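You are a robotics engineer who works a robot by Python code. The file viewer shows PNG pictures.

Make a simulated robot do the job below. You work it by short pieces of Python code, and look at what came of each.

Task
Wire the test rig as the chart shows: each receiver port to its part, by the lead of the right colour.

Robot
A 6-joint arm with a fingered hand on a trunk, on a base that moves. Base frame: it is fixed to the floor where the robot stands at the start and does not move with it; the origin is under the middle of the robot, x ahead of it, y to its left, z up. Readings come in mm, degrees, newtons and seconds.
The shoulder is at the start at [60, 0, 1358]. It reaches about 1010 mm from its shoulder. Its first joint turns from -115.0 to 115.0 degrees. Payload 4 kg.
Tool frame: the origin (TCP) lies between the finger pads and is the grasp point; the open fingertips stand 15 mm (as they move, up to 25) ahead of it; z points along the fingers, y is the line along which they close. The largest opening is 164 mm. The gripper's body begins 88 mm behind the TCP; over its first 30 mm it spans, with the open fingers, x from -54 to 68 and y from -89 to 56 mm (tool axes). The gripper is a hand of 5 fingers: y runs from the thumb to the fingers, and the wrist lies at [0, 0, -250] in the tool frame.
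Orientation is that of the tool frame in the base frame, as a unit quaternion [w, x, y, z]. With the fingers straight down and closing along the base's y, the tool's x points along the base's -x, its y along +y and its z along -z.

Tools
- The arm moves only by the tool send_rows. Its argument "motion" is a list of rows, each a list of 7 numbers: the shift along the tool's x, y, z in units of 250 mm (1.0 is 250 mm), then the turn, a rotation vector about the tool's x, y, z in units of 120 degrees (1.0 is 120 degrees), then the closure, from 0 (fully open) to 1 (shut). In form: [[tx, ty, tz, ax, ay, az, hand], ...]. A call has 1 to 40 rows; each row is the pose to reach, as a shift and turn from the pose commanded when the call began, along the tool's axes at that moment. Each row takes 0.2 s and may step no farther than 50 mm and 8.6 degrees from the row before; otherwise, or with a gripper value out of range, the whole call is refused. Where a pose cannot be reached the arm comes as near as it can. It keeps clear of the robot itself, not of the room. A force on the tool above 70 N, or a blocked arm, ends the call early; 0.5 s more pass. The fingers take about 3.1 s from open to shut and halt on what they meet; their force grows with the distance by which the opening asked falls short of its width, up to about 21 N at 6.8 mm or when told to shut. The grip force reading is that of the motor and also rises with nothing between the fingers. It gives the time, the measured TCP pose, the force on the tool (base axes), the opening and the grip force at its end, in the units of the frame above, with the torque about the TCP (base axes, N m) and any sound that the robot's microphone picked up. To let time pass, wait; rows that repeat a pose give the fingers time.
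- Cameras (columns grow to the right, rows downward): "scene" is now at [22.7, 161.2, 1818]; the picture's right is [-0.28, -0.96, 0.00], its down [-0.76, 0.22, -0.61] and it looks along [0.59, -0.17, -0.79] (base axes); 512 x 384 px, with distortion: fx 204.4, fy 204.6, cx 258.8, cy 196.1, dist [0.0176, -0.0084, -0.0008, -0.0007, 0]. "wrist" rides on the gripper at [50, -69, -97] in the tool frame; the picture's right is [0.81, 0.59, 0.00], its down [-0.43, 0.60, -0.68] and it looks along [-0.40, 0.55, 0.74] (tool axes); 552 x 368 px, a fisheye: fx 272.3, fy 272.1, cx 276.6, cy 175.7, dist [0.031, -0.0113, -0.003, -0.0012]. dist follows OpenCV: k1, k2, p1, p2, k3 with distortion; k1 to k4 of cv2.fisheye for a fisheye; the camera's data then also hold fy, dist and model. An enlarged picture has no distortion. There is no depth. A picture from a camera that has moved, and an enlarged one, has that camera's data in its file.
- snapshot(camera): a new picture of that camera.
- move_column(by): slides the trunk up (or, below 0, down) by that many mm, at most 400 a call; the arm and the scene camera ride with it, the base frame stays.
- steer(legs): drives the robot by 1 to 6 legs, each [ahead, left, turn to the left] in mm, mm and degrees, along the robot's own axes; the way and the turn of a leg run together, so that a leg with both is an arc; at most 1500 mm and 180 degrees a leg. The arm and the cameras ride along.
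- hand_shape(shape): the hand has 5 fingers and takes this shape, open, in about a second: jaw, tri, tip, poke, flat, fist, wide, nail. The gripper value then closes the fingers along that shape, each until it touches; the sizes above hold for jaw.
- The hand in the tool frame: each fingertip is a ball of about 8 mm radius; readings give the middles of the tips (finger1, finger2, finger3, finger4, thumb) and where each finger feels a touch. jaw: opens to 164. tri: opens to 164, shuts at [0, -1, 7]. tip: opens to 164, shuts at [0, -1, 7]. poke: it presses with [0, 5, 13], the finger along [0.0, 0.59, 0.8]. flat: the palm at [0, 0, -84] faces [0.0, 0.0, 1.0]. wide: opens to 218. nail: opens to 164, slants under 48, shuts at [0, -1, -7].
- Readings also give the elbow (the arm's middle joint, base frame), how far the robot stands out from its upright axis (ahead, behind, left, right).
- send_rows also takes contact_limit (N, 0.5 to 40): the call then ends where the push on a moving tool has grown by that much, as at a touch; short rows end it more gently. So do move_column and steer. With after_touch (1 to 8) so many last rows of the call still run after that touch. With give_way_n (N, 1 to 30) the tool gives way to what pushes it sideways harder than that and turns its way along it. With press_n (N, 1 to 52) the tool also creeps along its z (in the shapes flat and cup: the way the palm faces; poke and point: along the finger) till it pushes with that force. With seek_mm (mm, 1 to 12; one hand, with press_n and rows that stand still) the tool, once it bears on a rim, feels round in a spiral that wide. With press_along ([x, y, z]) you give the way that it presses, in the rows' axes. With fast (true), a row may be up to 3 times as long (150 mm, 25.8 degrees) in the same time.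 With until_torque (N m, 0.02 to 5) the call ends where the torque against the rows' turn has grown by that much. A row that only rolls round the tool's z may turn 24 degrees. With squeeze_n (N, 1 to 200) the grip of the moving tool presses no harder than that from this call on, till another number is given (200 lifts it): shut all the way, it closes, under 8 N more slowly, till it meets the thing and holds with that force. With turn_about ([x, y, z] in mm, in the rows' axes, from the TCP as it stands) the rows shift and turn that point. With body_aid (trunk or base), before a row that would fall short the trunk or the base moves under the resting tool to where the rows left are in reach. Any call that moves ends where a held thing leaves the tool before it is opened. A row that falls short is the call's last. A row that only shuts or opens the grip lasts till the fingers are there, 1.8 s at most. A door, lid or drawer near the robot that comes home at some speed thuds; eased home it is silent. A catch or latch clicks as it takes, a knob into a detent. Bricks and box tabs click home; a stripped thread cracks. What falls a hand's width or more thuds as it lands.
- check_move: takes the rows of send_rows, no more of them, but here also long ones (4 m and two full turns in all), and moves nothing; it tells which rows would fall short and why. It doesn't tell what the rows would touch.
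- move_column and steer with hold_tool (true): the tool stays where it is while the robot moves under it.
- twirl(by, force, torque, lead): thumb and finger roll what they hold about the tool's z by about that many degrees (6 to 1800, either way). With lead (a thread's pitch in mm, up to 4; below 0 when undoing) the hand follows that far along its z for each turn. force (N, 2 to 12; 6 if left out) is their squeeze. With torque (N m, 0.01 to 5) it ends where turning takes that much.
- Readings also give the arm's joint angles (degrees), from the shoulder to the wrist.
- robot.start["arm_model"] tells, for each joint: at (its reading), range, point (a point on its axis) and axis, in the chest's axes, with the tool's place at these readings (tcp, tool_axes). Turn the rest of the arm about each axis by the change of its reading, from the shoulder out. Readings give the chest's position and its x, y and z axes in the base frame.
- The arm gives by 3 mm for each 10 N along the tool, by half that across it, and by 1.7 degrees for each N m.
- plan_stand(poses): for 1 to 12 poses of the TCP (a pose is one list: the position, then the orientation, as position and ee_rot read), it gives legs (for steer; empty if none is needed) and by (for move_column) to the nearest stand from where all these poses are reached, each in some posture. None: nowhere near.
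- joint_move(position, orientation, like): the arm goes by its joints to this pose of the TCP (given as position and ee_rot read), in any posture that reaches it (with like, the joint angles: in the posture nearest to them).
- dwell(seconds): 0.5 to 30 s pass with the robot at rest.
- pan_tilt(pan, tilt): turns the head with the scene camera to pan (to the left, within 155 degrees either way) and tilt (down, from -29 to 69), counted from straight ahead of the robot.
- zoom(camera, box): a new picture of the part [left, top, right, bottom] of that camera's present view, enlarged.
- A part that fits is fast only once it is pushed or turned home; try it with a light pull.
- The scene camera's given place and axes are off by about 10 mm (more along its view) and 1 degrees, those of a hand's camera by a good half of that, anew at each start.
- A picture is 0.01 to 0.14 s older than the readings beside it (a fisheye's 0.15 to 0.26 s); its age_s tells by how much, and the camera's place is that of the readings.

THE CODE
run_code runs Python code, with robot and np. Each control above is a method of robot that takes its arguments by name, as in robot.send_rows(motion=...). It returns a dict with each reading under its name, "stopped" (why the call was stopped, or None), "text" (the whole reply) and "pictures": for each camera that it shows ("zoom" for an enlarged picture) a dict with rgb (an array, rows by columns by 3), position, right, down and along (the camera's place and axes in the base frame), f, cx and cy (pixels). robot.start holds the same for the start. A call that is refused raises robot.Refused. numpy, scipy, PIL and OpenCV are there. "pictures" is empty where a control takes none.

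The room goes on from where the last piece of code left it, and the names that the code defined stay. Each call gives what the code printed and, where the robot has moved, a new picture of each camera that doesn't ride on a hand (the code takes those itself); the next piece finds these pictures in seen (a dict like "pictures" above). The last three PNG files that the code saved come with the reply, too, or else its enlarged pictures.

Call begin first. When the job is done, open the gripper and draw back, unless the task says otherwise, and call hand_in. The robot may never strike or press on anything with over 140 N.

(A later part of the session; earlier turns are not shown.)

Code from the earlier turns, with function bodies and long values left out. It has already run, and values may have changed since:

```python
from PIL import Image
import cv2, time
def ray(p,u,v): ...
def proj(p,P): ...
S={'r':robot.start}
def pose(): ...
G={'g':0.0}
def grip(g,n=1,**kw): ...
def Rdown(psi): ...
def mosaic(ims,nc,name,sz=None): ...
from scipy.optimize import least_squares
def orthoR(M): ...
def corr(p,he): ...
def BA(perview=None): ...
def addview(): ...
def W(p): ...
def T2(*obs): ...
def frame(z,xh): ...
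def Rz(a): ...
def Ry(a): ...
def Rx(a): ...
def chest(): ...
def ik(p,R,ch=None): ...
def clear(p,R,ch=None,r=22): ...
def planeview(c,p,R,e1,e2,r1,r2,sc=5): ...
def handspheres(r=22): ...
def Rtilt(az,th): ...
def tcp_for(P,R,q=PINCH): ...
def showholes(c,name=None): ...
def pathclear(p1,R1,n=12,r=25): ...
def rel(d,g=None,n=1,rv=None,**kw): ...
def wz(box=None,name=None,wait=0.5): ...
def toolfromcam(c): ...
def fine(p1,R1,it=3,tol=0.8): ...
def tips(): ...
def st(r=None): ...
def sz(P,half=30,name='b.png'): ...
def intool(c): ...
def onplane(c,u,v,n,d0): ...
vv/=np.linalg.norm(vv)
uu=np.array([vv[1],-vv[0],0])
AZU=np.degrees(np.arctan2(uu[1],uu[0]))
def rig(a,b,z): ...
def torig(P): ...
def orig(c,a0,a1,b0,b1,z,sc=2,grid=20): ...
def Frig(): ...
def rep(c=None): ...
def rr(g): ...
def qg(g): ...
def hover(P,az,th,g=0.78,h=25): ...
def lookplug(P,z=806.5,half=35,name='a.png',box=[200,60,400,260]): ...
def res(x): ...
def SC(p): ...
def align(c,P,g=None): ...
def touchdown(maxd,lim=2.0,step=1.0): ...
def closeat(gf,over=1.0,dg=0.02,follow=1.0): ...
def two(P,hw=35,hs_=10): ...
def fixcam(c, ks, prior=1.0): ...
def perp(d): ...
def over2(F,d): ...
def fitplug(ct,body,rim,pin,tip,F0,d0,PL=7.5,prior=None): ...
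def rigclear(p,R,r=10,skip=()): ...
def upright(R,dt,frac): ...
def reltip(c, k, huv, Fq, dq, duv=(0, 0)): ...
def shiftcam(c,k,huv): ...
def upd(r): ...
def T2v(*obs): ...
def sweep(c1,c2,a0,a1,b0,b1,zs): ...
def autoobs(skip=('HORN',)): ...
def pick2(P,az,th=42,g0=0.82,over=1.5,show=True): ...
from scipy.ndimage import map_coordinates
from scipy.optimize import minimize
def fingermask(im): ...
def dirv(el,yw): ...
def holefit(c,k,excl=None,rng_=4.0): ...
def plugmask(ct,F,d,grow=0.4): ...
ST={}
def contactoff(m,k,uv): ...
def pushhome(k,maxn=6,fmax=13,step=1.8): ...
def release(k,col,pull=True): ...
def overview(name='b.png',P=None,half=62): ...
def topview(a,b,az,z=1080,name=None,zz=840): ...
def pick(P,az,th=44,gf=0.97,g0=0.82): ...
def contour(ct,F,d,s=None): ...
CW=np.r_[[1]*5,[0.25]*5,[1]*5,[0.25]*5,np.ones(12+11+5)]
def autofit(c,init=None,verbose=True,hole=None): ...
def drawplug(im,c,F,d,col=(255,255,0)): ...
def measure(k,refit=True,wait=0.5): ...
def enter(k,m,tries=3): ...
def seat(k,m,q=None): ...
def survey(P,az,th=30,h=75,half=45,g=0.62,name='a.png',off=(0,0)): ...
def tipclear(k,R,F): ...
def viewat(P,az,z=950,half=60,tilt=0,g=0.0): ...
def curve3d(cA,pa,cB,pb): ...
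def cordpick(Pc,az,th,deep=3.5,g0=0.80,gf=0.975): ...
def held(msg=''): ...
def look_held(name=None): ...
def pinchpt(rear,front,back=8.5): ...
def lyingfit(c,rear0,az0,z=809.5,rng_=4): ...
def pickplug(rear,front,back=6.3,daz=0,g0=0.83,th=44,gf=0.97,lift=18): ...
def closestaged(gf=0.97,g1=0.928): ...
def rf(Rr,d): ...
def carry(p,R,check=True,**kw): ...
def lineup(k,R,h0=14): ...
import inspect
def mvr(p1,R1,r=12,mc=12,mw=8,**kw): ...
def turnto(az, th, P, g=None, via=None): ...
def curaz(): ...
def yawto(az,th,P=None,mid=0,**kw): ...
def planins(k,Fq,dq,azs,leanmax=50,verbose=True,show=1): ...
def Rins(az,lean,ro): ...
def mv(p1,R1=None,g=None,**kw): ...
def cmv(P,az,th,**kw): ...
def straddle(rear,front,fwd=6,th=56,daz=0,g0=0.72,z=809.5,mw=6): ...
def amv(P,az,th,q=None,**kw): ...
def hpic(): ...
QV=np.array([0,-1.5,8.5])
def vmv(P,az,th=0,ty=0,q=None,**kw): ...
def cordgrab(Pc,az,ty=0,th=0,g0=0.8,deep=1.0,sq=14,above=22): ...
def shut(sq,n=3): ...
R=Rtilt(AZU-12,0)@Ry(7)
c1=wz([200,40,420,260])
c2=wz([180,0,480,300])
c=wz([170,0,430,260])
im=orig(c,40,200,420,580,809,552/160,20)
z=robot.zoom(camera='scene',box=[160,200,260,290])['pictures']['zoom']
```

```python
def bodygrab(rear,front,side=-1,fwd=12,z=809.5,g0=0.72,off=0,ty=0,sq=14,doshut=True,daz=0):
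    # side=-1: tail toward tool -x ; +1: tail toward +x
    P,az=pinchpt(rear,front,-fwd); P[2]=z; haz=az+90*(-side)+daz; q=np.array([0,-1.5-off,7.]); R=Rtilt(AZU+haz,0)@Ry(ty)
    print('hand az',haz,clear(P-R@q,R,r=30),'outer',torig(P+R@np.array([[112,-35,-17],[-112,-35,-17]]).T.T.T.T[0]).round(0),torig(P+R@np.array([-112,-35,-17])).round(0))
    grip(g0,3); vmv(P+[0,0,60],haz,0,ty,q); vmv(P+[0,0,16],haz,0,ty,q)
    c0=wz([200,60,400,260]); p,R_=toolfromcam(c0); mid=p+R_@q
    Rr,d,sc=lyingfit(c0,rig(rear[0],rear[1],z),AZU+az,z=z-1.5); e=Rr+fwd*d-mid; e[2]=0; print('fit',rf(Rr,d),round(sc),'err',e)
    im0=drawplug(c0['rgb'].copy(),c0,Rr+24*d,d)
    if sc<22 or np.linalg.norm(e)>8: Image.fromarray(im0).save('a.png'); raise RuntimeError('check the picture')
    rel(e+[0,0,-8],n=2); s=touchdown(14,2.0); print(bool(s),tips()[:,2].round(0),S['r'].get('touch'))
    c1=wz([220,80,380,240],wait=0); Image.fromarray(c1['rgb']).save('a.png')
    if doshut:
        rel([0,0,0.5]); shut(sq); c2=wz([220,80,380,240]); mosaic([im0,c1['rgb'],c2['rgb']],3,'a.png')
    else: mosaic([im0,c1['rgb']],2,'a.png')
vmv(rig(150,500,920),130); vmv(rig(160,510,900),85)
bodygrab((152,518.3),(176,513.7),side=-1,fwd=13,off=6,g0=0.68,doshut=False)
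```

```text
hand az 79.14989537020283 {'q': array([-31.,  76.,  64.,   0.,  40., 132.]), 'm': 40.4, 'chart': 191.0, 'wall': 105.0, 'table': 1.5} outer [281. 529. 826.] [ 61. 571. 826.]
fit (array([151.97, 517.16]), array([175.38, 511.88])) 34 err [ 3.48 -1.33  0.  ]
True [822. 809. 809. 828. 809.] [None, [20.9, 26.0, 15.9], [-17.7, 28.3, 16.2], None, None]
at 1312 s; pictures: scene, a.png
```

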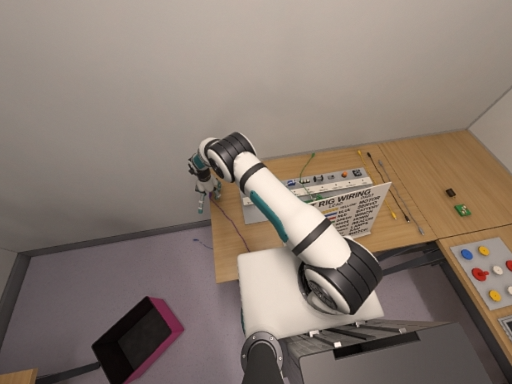

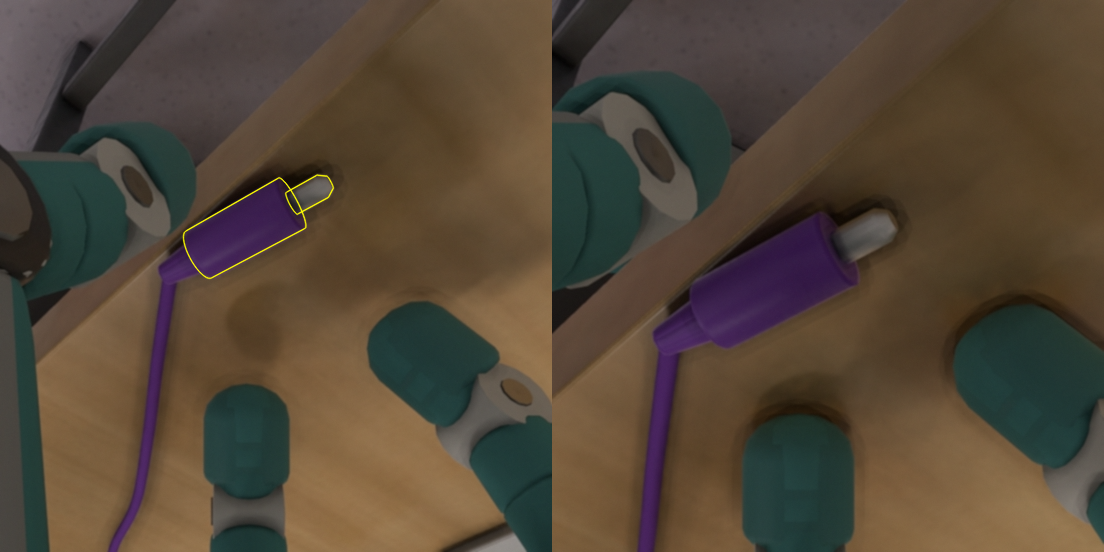

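```python
R=pose()[1]; rel(-R[:,1]*3.5+[0,0,0.8],n=2); shut(14); c1=wz([220,80,380,240])
rel(-vv*25+[0,0,5],n=3); held(); print(S['r'].get('touch')); c2=wz([220,80,380,240]); mosaic([c1['rgb'],c2['rgb']],2,'a.png')
```

```text
shut gap 8.1 ff 14.3 f2 [ 6.5 11.6  7.5] f3 [-7.3 11.5  6.7]
[None, [6.8, 7.1, 8.0], [-6.1, 5.7, 8.4], None, [-0.7, -6.1, 8.7]] [-0.77  0.69  1.3 ]
 gap 7.9 ff 14.2 f2 [ 6.6 10.8  5.7] f3 [-7.6  9.9  5.6]
[None, [7.0, 5.8, 7.6], [-5.9, 6.4, 8.6], None, [-0.3, -5.4, 8.9]]
at 1318 s; pictures: scene, a.png
```

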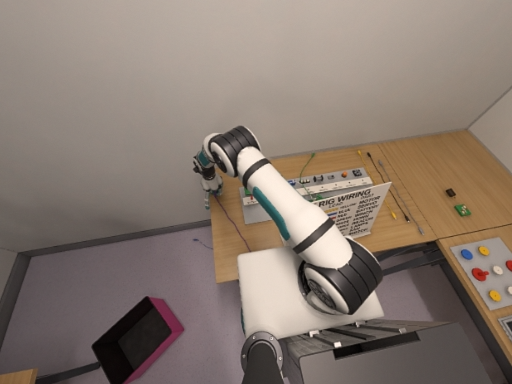

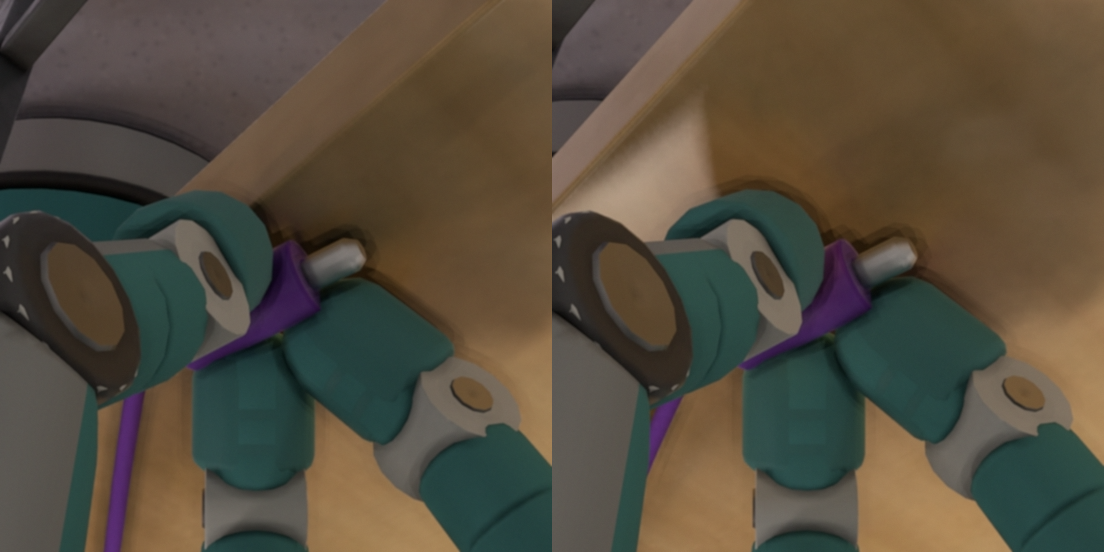

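```python
def fitheld(c,C0,d0,sdC=(2,1.0,2),sda=12,n=1200):
    ct=intool(c); im=c['rgb']; sc=ct['f']/140; C0=np.array(C0,float); d0=np.array(d0,float)/np.linalg.norm(d0); e1,e2=perp(d0)
    fm=cv2.dilate(fingermask(im),np.ones((int(sc*0.6)|1,)*2,np.uint8)); L=im.astype(np.float32)/18; SD=np.array([*sdC,sda,sda],float)
    def grads(sig):
        b=cv2.GaussianBlur(L,(0,0),sig); return cv2.Sobel(b,cv2.CV_32F,1,0)*sig/8,cv2.Sobel(b,cv2.CV_32F,0,1)*sig/8
    def un(x):
        d=d0+np.tan(np.radians(x[3]))*e1+np.tan(np.radians(x[4]))*e2; d/=np.linalg.norm(d); return C0+x[:3]+12*d,d
    def score(x,gx,gy,pw):
        uv,nv=contour(ct,*un(x)); i=np.clip(uv.round().astype(int),0,551); ok=(fm[i[:,1],i[:,0]]==0)&(uv.min(1)>0)&(uv.max(1)<551)
        g=np.linalg.norm(gx[i[:,1],i[:,0]]*nv[:,:1]+gy[i[:,1],i[:,0]]*nv[:,1:],axis=1); t=np.linalg.norm(gx[i[:,1],i[:,0]]*nv[:,1:]-gy[i[:,1],i[:,0]]*nv[:,:1],axis=1)
        return -(np.tanh(np.maximum(0,g-0.7*t)/0.5)*ok*CW).sum()+pw*((x/SD)**2).sum()
    g1=grads(sc*0.35); cand=np.random.default_rng(0).normal(size=(n,5))*SD*0.9; sv=np.array([score(x,*g1,0.3) for x in cand]); best=[]
    for x in cand[np.argsort(sv)[:6]]:
        r_=minimize(score,x,args=(*g1,0.3),method='Nelder-Mead',options=dict(initial_simplex=np.vstack([x,x+np.diag([1,0.7,1,3,3])]),maxfev=250)); best.append((r_.fun,r_.x))
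    x=min(best,key=lambda b:b[0])[1]; gx,gy=grads(max(1.0,sc*0.1))
    for rad in (0.7,0.45,0.3):
        uv,nv=contour(ct,*un(x)); ts=np.arange(-rad*sc,rad*sc,0.25); Q=uv[:,None]+nv[:,None]*ts[None,:,None]
        g=np.sqrt(sum((map_coordinates(gx[...,k],[Q[...,1],Q[...,0]],order=1)*nv[:,:1]+map_coordinates(gy[...,k],[Q[...,1],Q[...,0]],order=1)*nv[:,1:])**2 for k in range(3)))
        j=g.argmax(1); E=uv+nv*ts[j][:,None]; i=np.clip(E.round().astype(int),0,551); wgt=np.tanh(g.max(1)/0.15)*(fm[i[:,1],i[:,0]]==0)*(j>0)*(j<len(ts)-1)
        so=least_squares(lambda x:np.concatenate([((contour(ct,*un(x))[0]-E)*nv).sum(1)/sc/0.1*wgt,x/SD*1.2]),x,loss='soft_l1'); x=so.x
    F,d=un(x); inl=int(((abs(so.fun[:-5])<1.5)&(wgt>0.4)).sum())
    return F,d,inl,drawplug(im.copy(),ct,F,d)
def lookv(C0=None,d0=None,wait=0.5,box=[250,110,350,210],**kw):
    c=wz(box,wait=wait); F,d,inl,im=fitheld(c,ST['F']-12*ST['d'] if C0 is None else C0,ST['d'] if d0 is None else d0,**kw); ST.update(F=F,d=d,inl=inl)
    print(f"centre {F-12*d} d {d} e {np.degrees(np.arcsin(d[2])):.0f} inl {inl} gap {S['r']['finger_gap']} ff {S['r']['finger_force']} touch {[t for t in (S['r'].get('touch') or []) if t]}"); return im
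im0=lookv([-1.5,0,9],[1,0,0],wait=0)
vmv(rig(200,420,850),85); vmv(rig(196,322,850),90)
c=wz([200,60,400,260]); p,R_=toolfromcam(c); print(torig(p),torig(pose()[0]))
im=orig(c,140,220,280,360,827,552/80,10); im1=lookv(wait=0); mosaic([im0,im1,im[:552,:552]],3,'a.png')
```

```text
centre [-2.15 -1.1   9.8 ] d [0.94 0.28 0.17] e 10 inl 21 gap 7.9 ff 13.6 touch [[7.1, 5.7, 8.1], [-5.9, 5.9, 8.2], [-0.2, -6.2, 7.7]]
[194.45 319.61 861.17] [194.51 318.96 860.9 ]
centre [-2.07 -1.08 10.36] d [0.96 0.23 0.15] e 9 inl 15 gap 8.0 ff 14.6 touch [[6.9, 6.0, 8.0], [-6.9, 5.5, 7.8], [0.1, -5.8, 7.9]]
at 1320 s; pictures: scene, a.png
```

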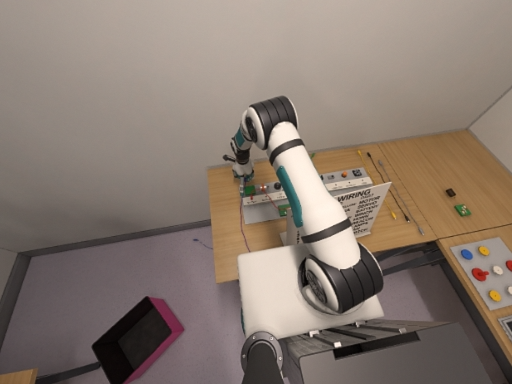

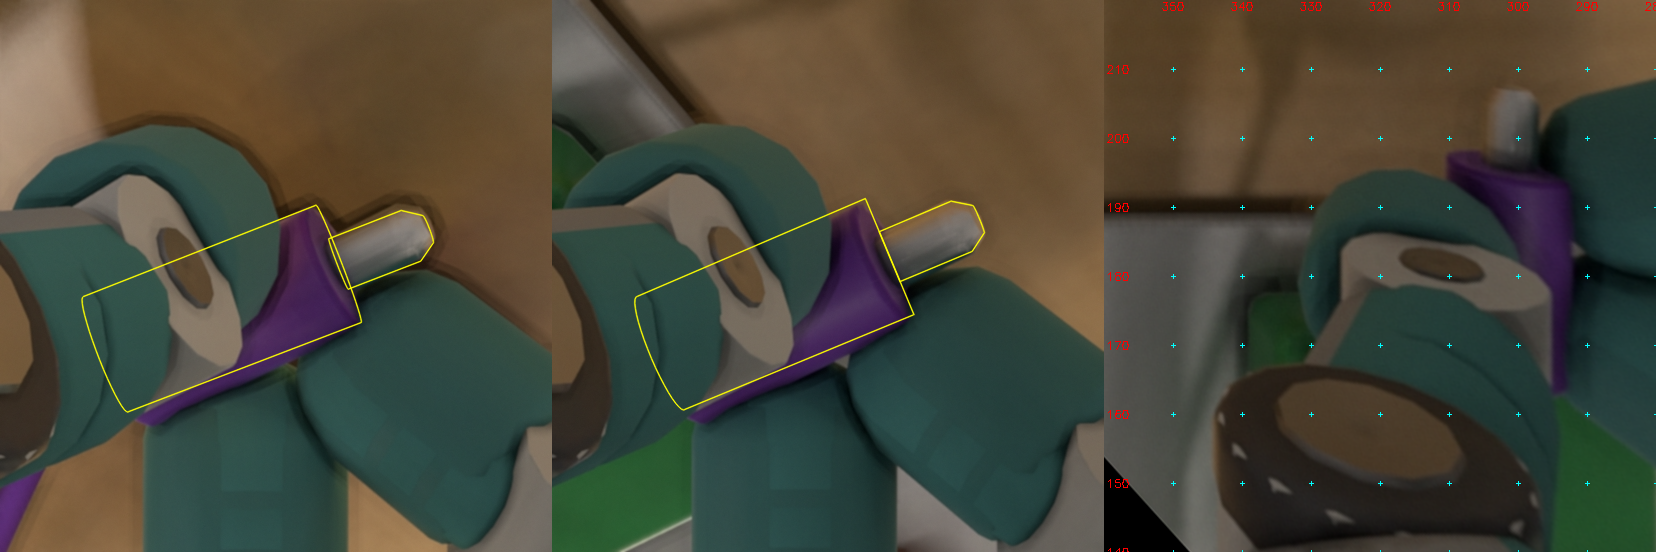

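```python
def fitv(c,C0,e0,sdC=(2,0.8,2),sda=15,n=900):
    # plug in the tool's x-z plane (small side angle)
    ct=intool(c); im=c['rgb']; sc=ct['f']/140; C0=np.array(C0,float)
    fm=cv2.dilate(fingermask(im),np.ones((int(sc*0.6)|1,)*2,np.uint8)); L=im.astype(np.float32)/18; SD=np.array([*sdC,sda,1.5 if e0<60 else 4],float)
    def grads(sig):
        b=cv2.GaussianBlur(L,(0,0),sig); return cv2.Sobel(b,cv2.CV_32F,1,0)*sig/8,cv2.Sobel(b,cv2.CV_32F,0,1)*sig/8
    def un(x):
        e=np.radians(e0+x[3]); d=np.array([np.cos(e),np.tan(np.radians(x[4])),np.sin(e)]); d/=np.linalg.norm(d); return C0+x[:3]+12*d,d
    def score(x,gx,gy,pw):
        uv,nv=contour(ct,*un(x)); i=np.clip(uv.round().astype(int),0,551); ok=(fm[i[:,1],i[:,0]]==0)&(uv.min(1)>0)&(uv.max(1)<551)
        g=np.linalg.norm(gx[i[:,1],i[:,0]]*nv[:,:1]+gy[i[:,1],i[:,0]]*nv[:,1:],axis=1); t=np.linalg.norm(gx[i[:,1],i[:,0]]*nv[:,1:]-gy[i[:,1],i[:,0]]*nv[:,:1],axis=1)
        return -(np.tanh(np.maximum(0,g-0.7*t)/0.5)*ok*CW).sum()+pw*((x/SD)**2).sum()
    g1=grads(sc*0.3); cand=np.random.default_rng(0).normal(size=(n,5))*SD*0.9; sv=np.array([score(x,*g1,0.5) for x in cand]); best=[]
    for x in cand[np.argsort(sv)[:6]]:
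        r_=minimize(score,x,args=(*g1,0.5),method='Nelder-Mead',options=dict(initial_simplex=np.vstack([x,x+np.diag([1,0.5,1,3,1])]),maxfev=250)); best.append((r_.fun,r_.x))
    x=min(best,key=lambda b:b[0])[1]; gx,gy=grads(max(1.0,sc*0.1))
    for rad in (0.6,0.4,0.3):
        uv,nv=contour(ct,*un(x)); ts=np.arange(-rad*sc,rad*sc,0.25); Q=uv[:,None]+nv[:,None]*ts[None,:,None]
        g=np.sqrt(sum((map_coordinates(gx[...,k],[Q[...,1],Q[...,0]],order=1)*nv[:,:1]+map_coordinates(gy[...,k],[Q[...,1],Q[...,0]],order=1)*nv[:,1:])**2 for k in range(3)))
        j=g.argmax(1); E=uv+nv*ts[j][:,None]; i=np.clip(E.round().astype(int),0,551); wgt=np.tanh(g.max(1)/0.15)*(fm[i[:,1],i[:,0]]==0)*(j>0)*(j<len(ts)-1)
        so=least_squares(lambda x:np.concatenate([((contour(ct,*un(x))[0]-E)*nv).sum(1)/sc/0.15*wgt,x/SD*1.5]),x,loss='soft_l1'); x=so.x
    F,d=un(x); inl=int(((abs(so.fun[:-5])<1.5)&(wgt>0.4)).sum())
    return F,d,inl,drawplug(im.copy(),ct,F,d)
def lookv(C0=None,e0=None,wait=0.5,box=[250,110,350,210],**kw):
    c=wz(box,wait=wait); C0=ST['F']-12*ST['d'] if C0 is None else C0; C0=np.array([C0[0],0,C0[2]])
    F,d,inl,im=fitv(c,C0,np.degrees(np.arctan2(ST['d'][2],ST['d'][0])) if e0 is None else e0,**kw); ST.update(F=F,d=d,inl=inl,c=c)
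    print(f"centre {F-12*d} e {np.degrees(np.arctan2(d[2],d[0])):.0f} side {np.degrees(d[1]):.0f} inl {inl} gap {S['r']['finger_gap']} ff {S['r']['finger_force']} touch {[t for t in (S['r'].get('touch') or []) if t]} F {Frig()}"); return im
ims=[lookv([-2,0,9],0,wait=0)]
t=torig(pose()[0]+pose()[1]@QV); rel(uu*(190-t[0])+[0,0,835-t[2]],n=3)
for i in range(3):
    r=rel([0,0,-6],n=4,contact_limit=14); print(bool(r['stopped']),torig(pose()[0]+pose()[1]@QV)); ims.append(lookv())
mosaic(ims,2,'a.png')
```

```text
centre [-2.01 -0.59  8.66] e -1 side 0 inl 26 gap 8.0 ff 14.6 touch [[6.9, 6.0, 8.0], [-6.9, 5.5, 7.8], [0.1, -5.8, 7.9]] F [ 0.22 -1.28 -0.5 ]
False [193.02 322.01 828.6 ]
centre [-1.89 -0.5   9.01] e 1 side 1 inl 21 gap 7.9 ff 13.9 touch [[7.9, 6.3, 8.4], [-7.2, 5.1, 9.1], [0.0, -6.1, 7.2]] F [ 0.3  -0.48 -1.2 ]
False [192.35 322.99 825.1 ]
centre [-1.85 -0.61  8.55] e 3 side 0 inl 20 gap 7.6 ff 14.6 touch [[8.1, 5.2, 8.6], [-7.0, 4.6, 7.7], [-89.7, -27.9, 9.7], [0.2, -5.6, 7.1]] F [ 1.38 -1.14  5.4 ]
False [194.59 322.11 821.61]
centre [-2.47 -1.51  7.81] e 10 side 1 inl 25 gap 8.1 ff 13.6 touch [[6.2, 5.3, 8.7], [-7.9, 4.3, 7.6], [-93.2, -29.1, 9.5], [-0.4, -5.9, 8.4]] F [ 2.93 -2.   12.7 ]
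at 1327 s; pictures: scene, a.png
```

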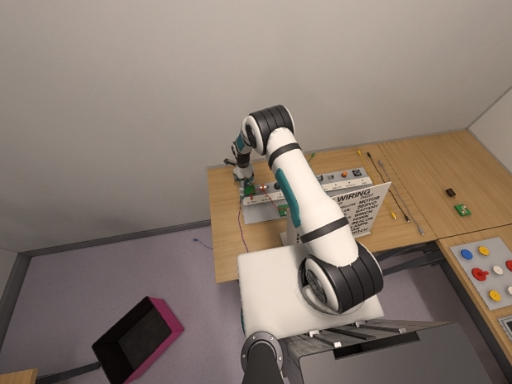

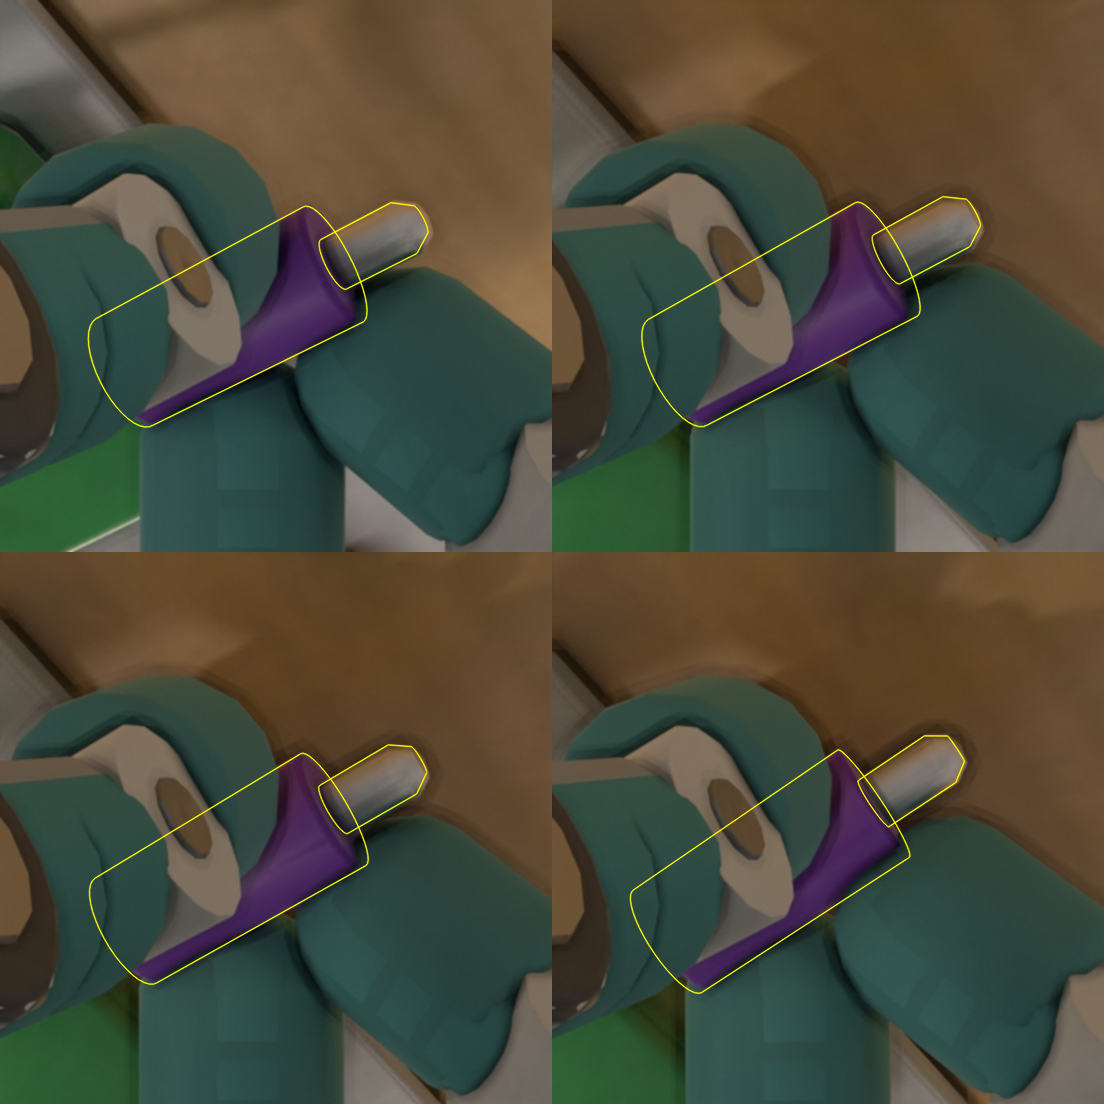

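```python
rel([0,0,12],n=3); vmv(rig(190,322,833),77); ims=[]
t=torig(pose()[0]+pose()[1]@QV); print(t); rel(uu*(189.5-t[0])+[0,0,828-t[2]],n=2)
for i in range(4):
    r=rel([0,0,-4.5]-uu*0.8,n=3,contact_limit=14); print(bool(r['stopped']),torig(pose()[0]+pose()[1]@QV)); ims.append(lookv())
    if Frig()[2]>16: break
mosaic(ims,2,'a.png')
```

```text
[191.74 322.09 833.01]
False [186.68 321.5  825.81]
centre [-2.13 -2.21  8.13] e 7 side 3 inl 26 gap 8.1 ff 4.7 touch [[6.8, 5.2, 9.7], [-9.9, 7.2, 10.3], [-1.1, -5.4, 8.9]] F [1.23 0.44 2.9 ]
False [188.05 321.59 821.81]
centre [-4.26 -0.18 10.21] e 32 side 4 inl 23 gap 8.3 ff 12.2 touch [[-9.2, 6.2, 10.7], [-4.4, -5.5, 9.8]] F [2.52 0.25 5.3 ]
False [188.22 323.52 820.51]
centre [-4.73  0.18 10.65] e 26 side 1 inl 23 gap 8.3 ff 13.9 touch [[-9.3, 6.9, 9.1], [-2.4, -4.8, 8.4]] F [ 4.57 -0.22 12.6 ]
False [188.96 323.64 819.01]
centre [-5.36  0.34 11.4 ] e 13 side -0 inl 23 gap 8.3 ff 14.1 touch [[-9.5, 8.1, 9.3], [-2.7, -4.5, 8.3]] F [ 4.19  0.38 19.1 ]
at 1336 s; pictures: scene, a.png
```

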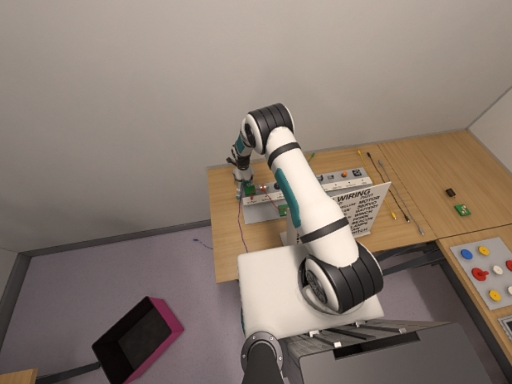

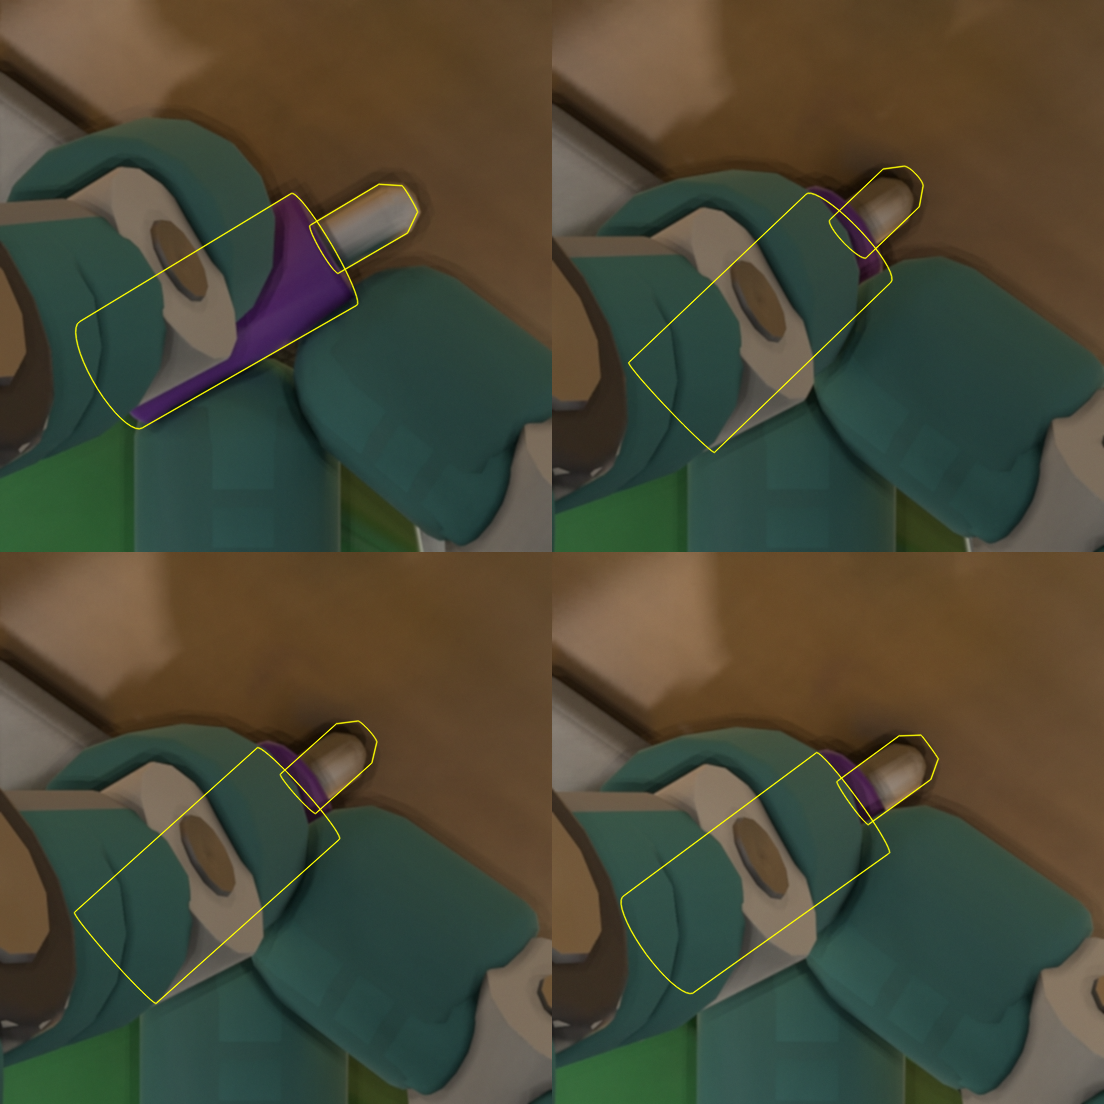

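```python
rel([0,0,4.5],n=3); print(Frig())
upd(robot.send_rows(motion=[[0,0,0,0,0,0,0.78]]*2,squeeze_n=200)); G['g']=0.78
c1=wz([220,80,380,240]); print(torig(pose()[0]+pose()[1]@QV),Frig(),S['r'].get('touch'))
Image.fromarray(c1['rgb']).save('a.png')
```

```text
[6.64 1.67 7.9 ]
[193.36 324.56 822.72] [11.61  2.79  1.6 ] [None, None, [-19.3, 20.7, 10.6], None, None]
at 1340 s; pictures: scene, a.png
```

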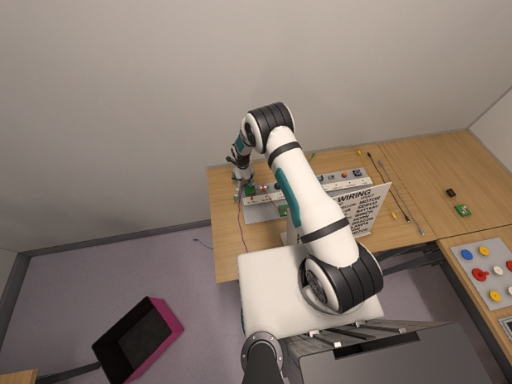

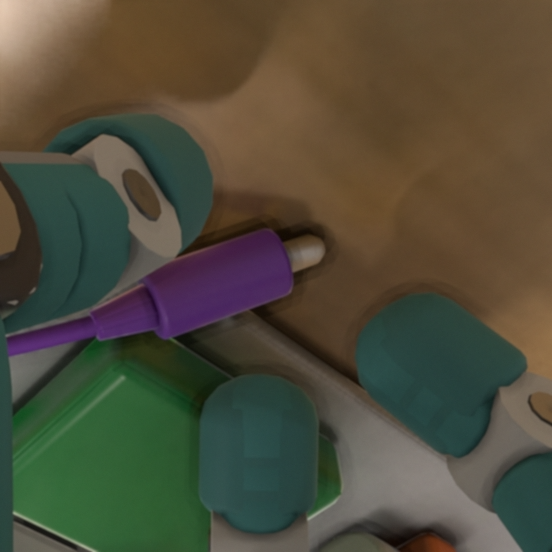

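```python
rel(uu*5,n=2); print(Frig()); rel([0,0,25],n=3); c2=wz([220,60,380,220]); print(Frig())
Image.fromarray(c2['rgb']).save('a.png')
print('pin',T2v((c1,325,248),)) if False else None
```

```text
[11.97  3.02 14.4 ]
[-0.4  -0.42  0.3 ]
at 1343 s; pictures: scene, a.png
```

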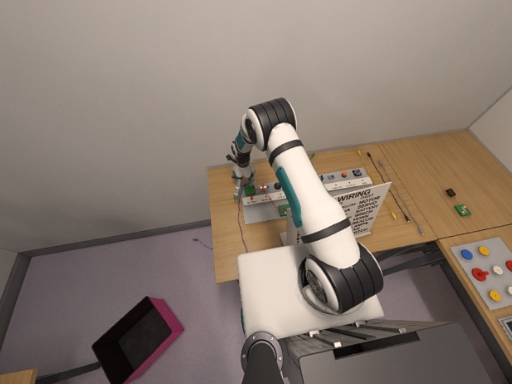

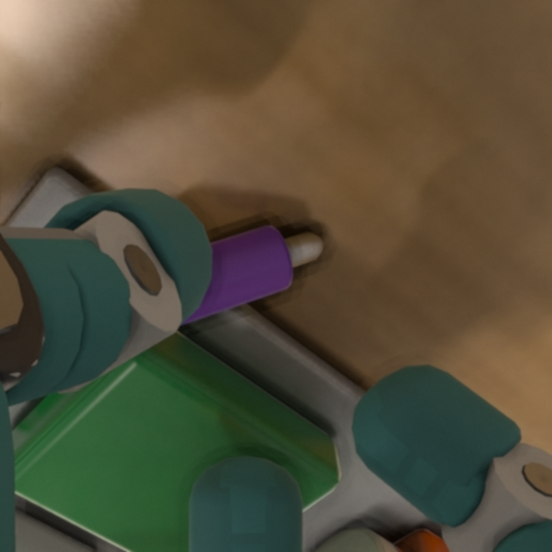

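```python
def fitpts(obs,x0):
    # obs: list of (cam,u,v,s) with s = distance along the plug from its front face (pin tip +9, rear -24, neck -33)
    def un(x): return x[:3],np.array([np.cos(x[3])*np.cos(x[4]),np.sin(x[3])*np.cos(x[4]),-np.sin(x[4])])
    def res(x):
        F,d=un(x); return np.concatenate([(proj(c,F+s*d)-[u,v])/c['f']*140 for c,u,v,s in obs])
    so=least_squares(res,x0); F,d=un(so.x); print('front',torig(F),'centre',torig(F-12*d),'tip',torig(F+9*d),'neck',torig(F-33*d),'az',np.degrees(so.x[3])-AZU,'pitch',np.degrees(so.x[4]),'res',abs(so.fun).max().round(2)); return F,d
F,d=fitpts([(c1,326,247,9),(c1,96,326,-33),(c1,156,307,-24),(c2,323,243,9)],[*rig(197,325,812),np.radians(AZU),0.5])
mosaic([drawplug(c1['rgb'].copy(),c1,F,d),drawplug(c2['rgb'].copy(),c2,F,d)],2,'a.png')
```

```text
front [187.26 309.66 795.21] centre [177.69 316.28 798.16] tip [194.43 304.7  792.99] neck [160.95 327.86 803.34] az -34.66970278940247 pitch 14.260144738871544 res 2.72
at 1343 s; pictures: a.png
```

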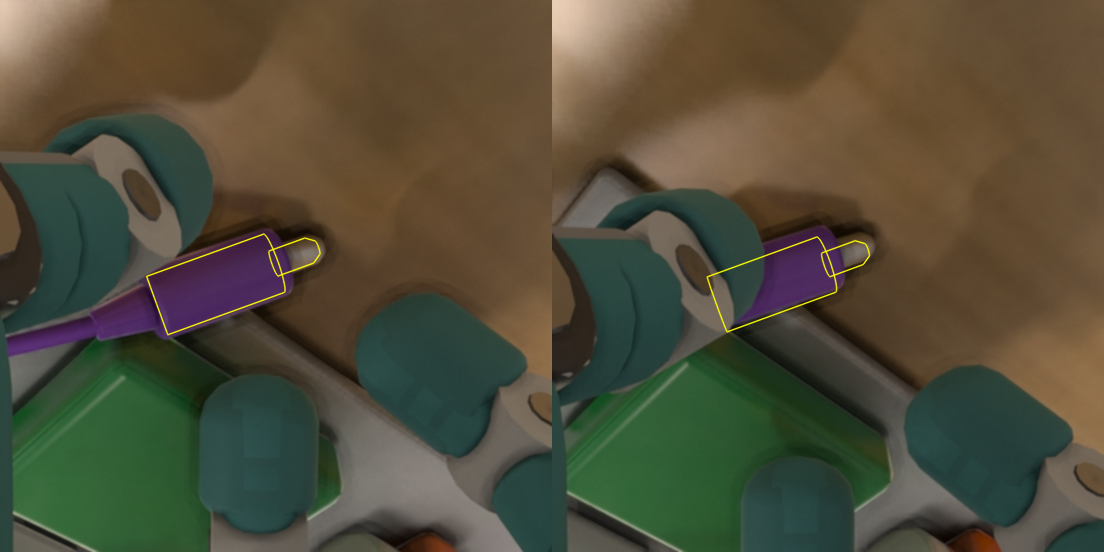

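```python
grip(0.55,3)
vmv(rig(195,335,880),60); c1=wz([220,30,380,190]); vmv(rig(195,335,880),130); c2=wz([200,30,360,190])
mosaic([c1['rgb'],c2['rgb']],2,'a.png')
```

```text
at 1349 s; pictures: scene, a.png
```

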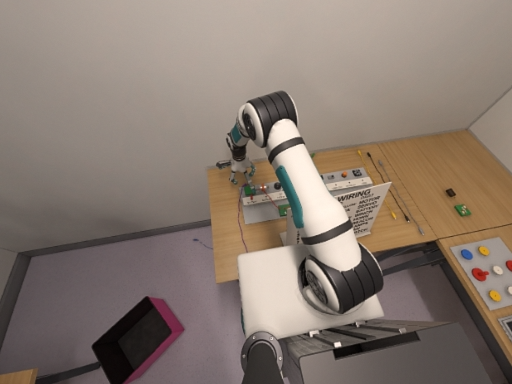

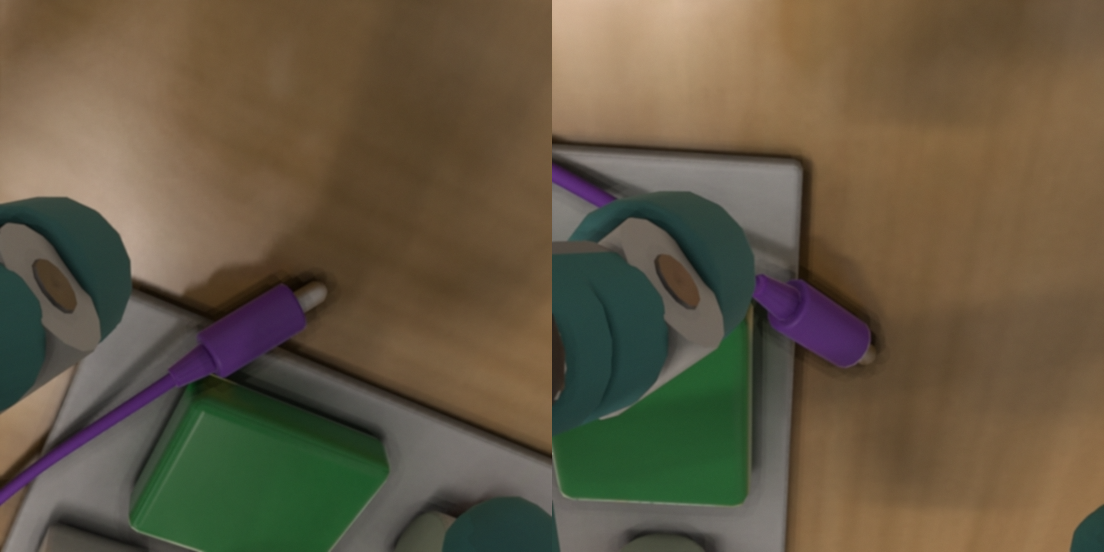

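```python
F,d=fitpts([(c1,326,289,9),(c1,173,378,-33),(c1,211,355,-24),(c2,875-552,357,9),(c2,760-552,286,-33),(c2,787-552,304,-24)],[*rig(197,325,812),np.radians(AZU-20),0.4])
mosaic([drawplug(c1['rgb'].copy(),c1,F,d),drawplug(c2['rgb'].copy(),c2,F,d)],2,'a.png')
```

```text
front [194.88 317.66 810.8 ] centre [187.   325.28 815.68] tip [200.78 311.94 807.14] neck [173.22 338.63 824.23] az -44.07263791166055 pitch 24.00901558813235 res 0.61
at 1349 s; pictures: a.png
```

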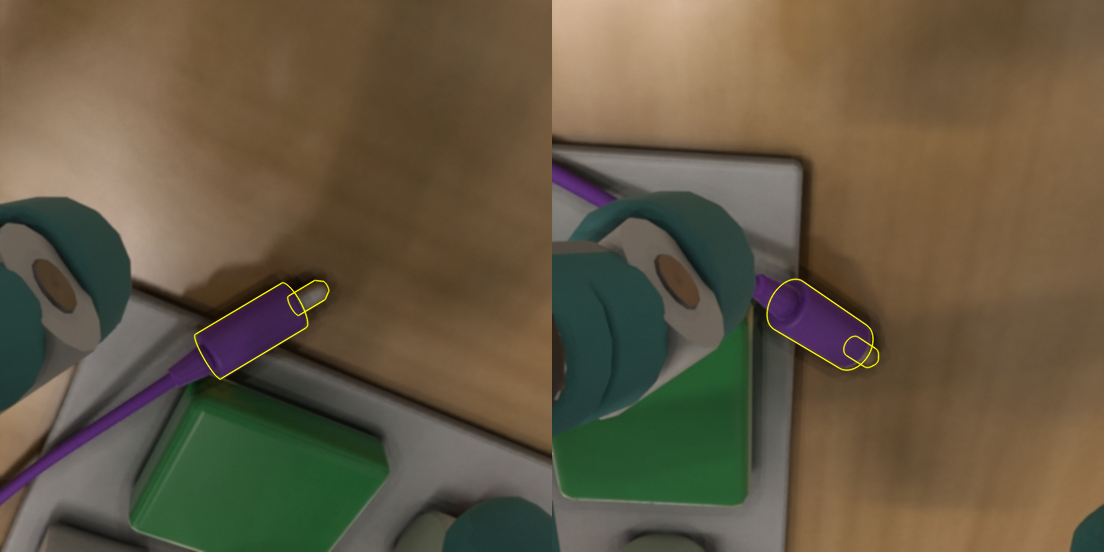

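```python
print(curve3d(c2,[(5,170),(30,186),(55,201)],c1,[(173,378),(120,412),(60,455),(0,497)]).round(1))
print(curve3d(c1,[(150,393),(120,412),(90,433),(60,455),(30,476),(2,496)],c2,[(208,286),(55,201),(5,170),(-100,105)]).round(1))
overview(P=rig(0,380,810),half=62)
```

```text
[[140.5 368.3 846.8   0.8]
 [146.  368.5 852.7   0.6]
 [135.1 340.9 791.2   0.4]]
[[173.9 344.7 835.8   0.1]
 [170.3 349.9 841.6   0. ]
 [172.2 356.1 854.9   0. ]
 [175.6 361.7 868.7   0.1]
 [176.1 366.2 877.4   0.1]
 [176.4 370.  884.9   0.1]]
at 1349 s; pictures: b.png
```

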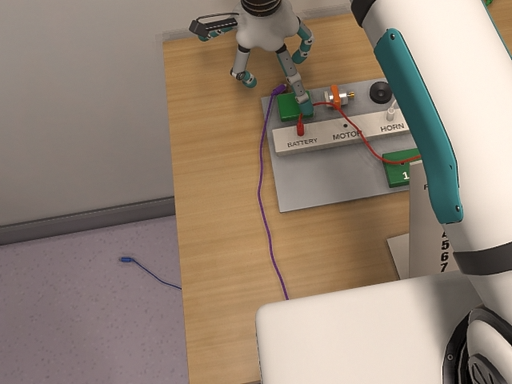

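```python
rel(vv*40+uu*10+[0,0,20],n=2); vmv(rig(170,420,890),100); c3=wz([200,60,400,260]); vmv(rig(170,345,935),80); c4=wz([200,30,400,230])
mosaic([c3['rgb'],c4['rgb']],2,'a.png')
```

```text
at 1353 s; pictures: scene, a.png
```

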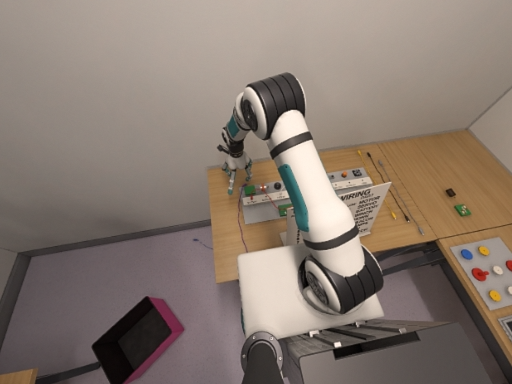

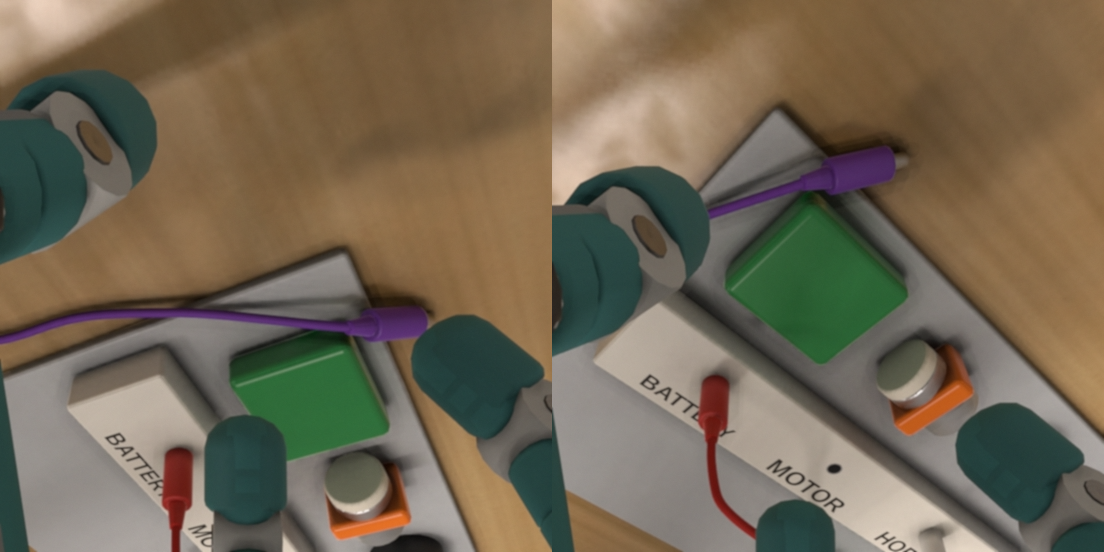

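```python
k3=[(345,327),(300,324),(250,319),(200,315),(150,314),(100,315),(60,321),(5,339)]
print(curve3d(c3,k3,c4,[(803-552,183),(760-552,198),(712-552,213),(600-552,250),(500-552,290)]).round(1))
print(curve3d(c3,k3,c1,[(173,378),(120,412),(60,455),(0,497),(-80,560)]).round(1))
for (u,v) in k3:
    o,r_=ray(c3,u,v); print([torig(o+r_*(z-o[2])/r_[2]).round(0)[:2].tolist() for z in (805,812,818,824)])
```

```text
[[170.8 339.7 820.7   0.1]
 [156.3 346.  818.4   0.1]
 [140.  353.2 815.    0. ]
 [123.3 360.2 811.7   0.2]
 [107.2 369.5 813.1   0.1]
 [ 91.2 378.2 814.9   0.2]
 [ 79.6 385.2 819.5   0. ]
 [ 67.5 394.8 831.2   1.5]]
[[170.1 338.  819.5   0.6]
 [155.4 342.5 814.4   0. ]
 [138.3 348.8 809.9   0.1]
 [120.3 355.  805.    0. ]
 [102.9 363.1 804.2   0.1]
 [ 85.5 371.4 804.8   0. ]
 [ 73.7 379.4 810.7   0. ]
 [ 49.  379.4 800.9   6.5]]
[[168.0, 325.0], [169.0, 332.0], [170.0, 337.0], [171.0, 343.0]]
[[153.0, 334.0], [155.0, 340.0], [156.0, 346.0], [158.0, 351.0]]
[[137.0, 345.0], [139.0, 351.0], [141.0, 356.0], [143.0, 361.0]]
[[120.0, 355.0], [123.0, 360.0], [126.0, 365.0], [128.0, 370.0]]
[[103.0, 364.0], [107.0, 369.0], [110.0, 373.0], [113.0, 378.0]]
[[86.0, 371.0], [90.0, 376.0], [93.0, 380.0], [97.0, 385.0]]
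[[70.0, 376.0], [75.0, 380.0], [79.0, 384.0], [83.0, 388.0]]
[[45.0, 377.0], [50.0, 382.0], [55.0, 386.0], [60.0, 390.0]]
at 1353 s; pictures: none, as the robot has not moved
```

```python
vmv(rig(215,380,940),110); upd(robot.hand_shape(shape='jaw')); G['g']=0.0; grip(0.93,12)
q=np.array([0,0,7.]); R=Rtilt(AZU+110,0); print(rigclear(rig(205,288,811)-R@q,R,13),rigclear(rig(200,340,811)-R@q,R,13))
vmv(rig(205,286,860),110,q=q); vmv(rig(205,286,818),110,q=q); s=touchdown(12,2.0); rel([0,0,1.5]); print(tips()[:,2].round(0))
r=rel(vv*45+uu*-3,n=6,contact_limit=5); print(r['stopped']); r=rel(vv*35+uu*-8,n=5,contact_limit=5); print(r['stopped'],torig(pose()[0]))
rel(-vv*8+[0,0,8],n=2); rel([0,0,60],n=2); grip(0.5,4)
vmv(rig(190,390,910),110); c=wz([200,20,420,240]); im=orig(c,110,250,320,460,809,552/140,20); mosaic([c['rgb'],im[:552,:552]],2,'a.png')
```

```text
[(3.7, 'plate', 18), (4.4, 'battery', 19), (17.5, 'motor', 15)] [(-0.2, 'plate', 18), (1.6, 'battery', 19), (33.7, 'motor', 15)]
[817. 817. 817. 816. 818.]
None
None [191.03 365.39 822.3 ]
at 1376 s; pictures: scene, a.png
```

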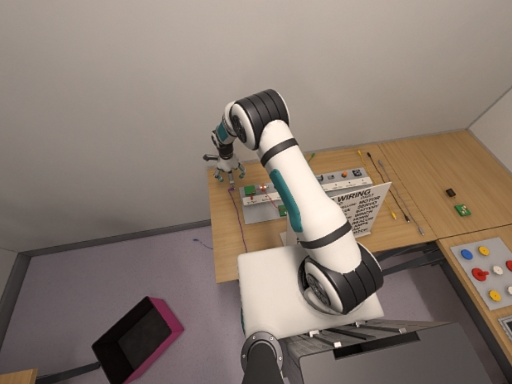

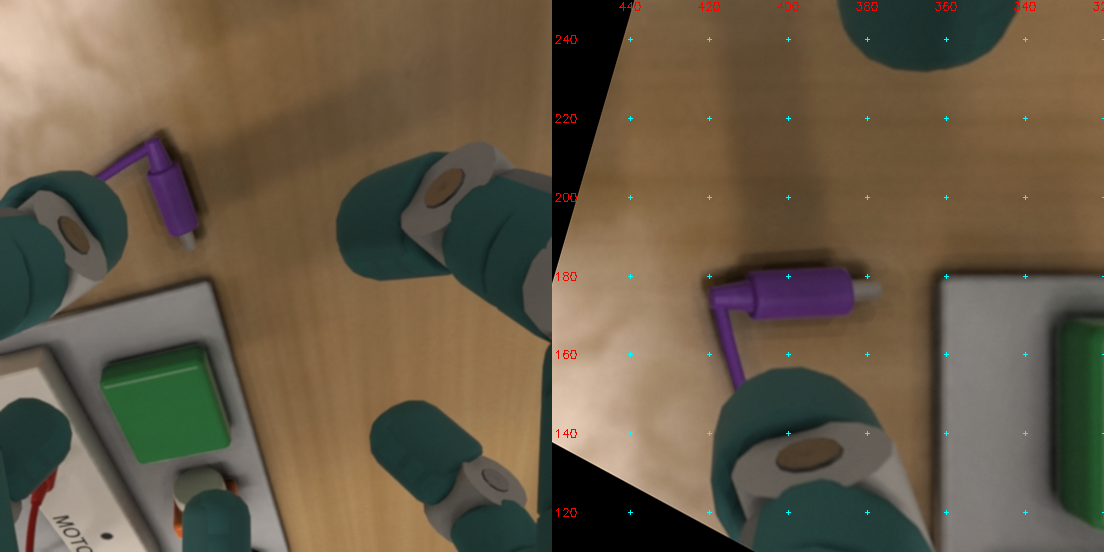

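```python
vmv(rig(200,410,950),150); upd(robot.hand_shape(shape='tip')); G['g']=0.0; grip(0.72,10); vmv(rig(180,400,900),203)
bodygrab((174.7,409),(176,385),side=1,fwd=12,daz=-65+0,doshut=False) if False else None
P,az=pinchpt((174.7,409),(176,385),-12); print(az, az-90+360)
bodygrab((174.7,409),(176,385),side=1,fwd=12,daz=22,doshut=False)
```

```text
-86.8995085501922 183.1004914498078
hand az -154.8995085501922 {'q': array([-22.,  71.,  75.,   0.,  34.,  -4.]), 'm': 47.4, 'chart': 195.0, 'wall': 107.0, 'table': 1.5} outer [ 96. 484. 826.] [191. 281. 826.]
fit (array([176.3 , 410.27]), array([177.52, 386.3 ])) 36 err [0.59 1.89 0.  ]
True [824. 810. 809. 827. 809.] [None, None, None, None, [0.6, -32.9, 16.7]]
at 1392 s; pictures: scene, a.png
```

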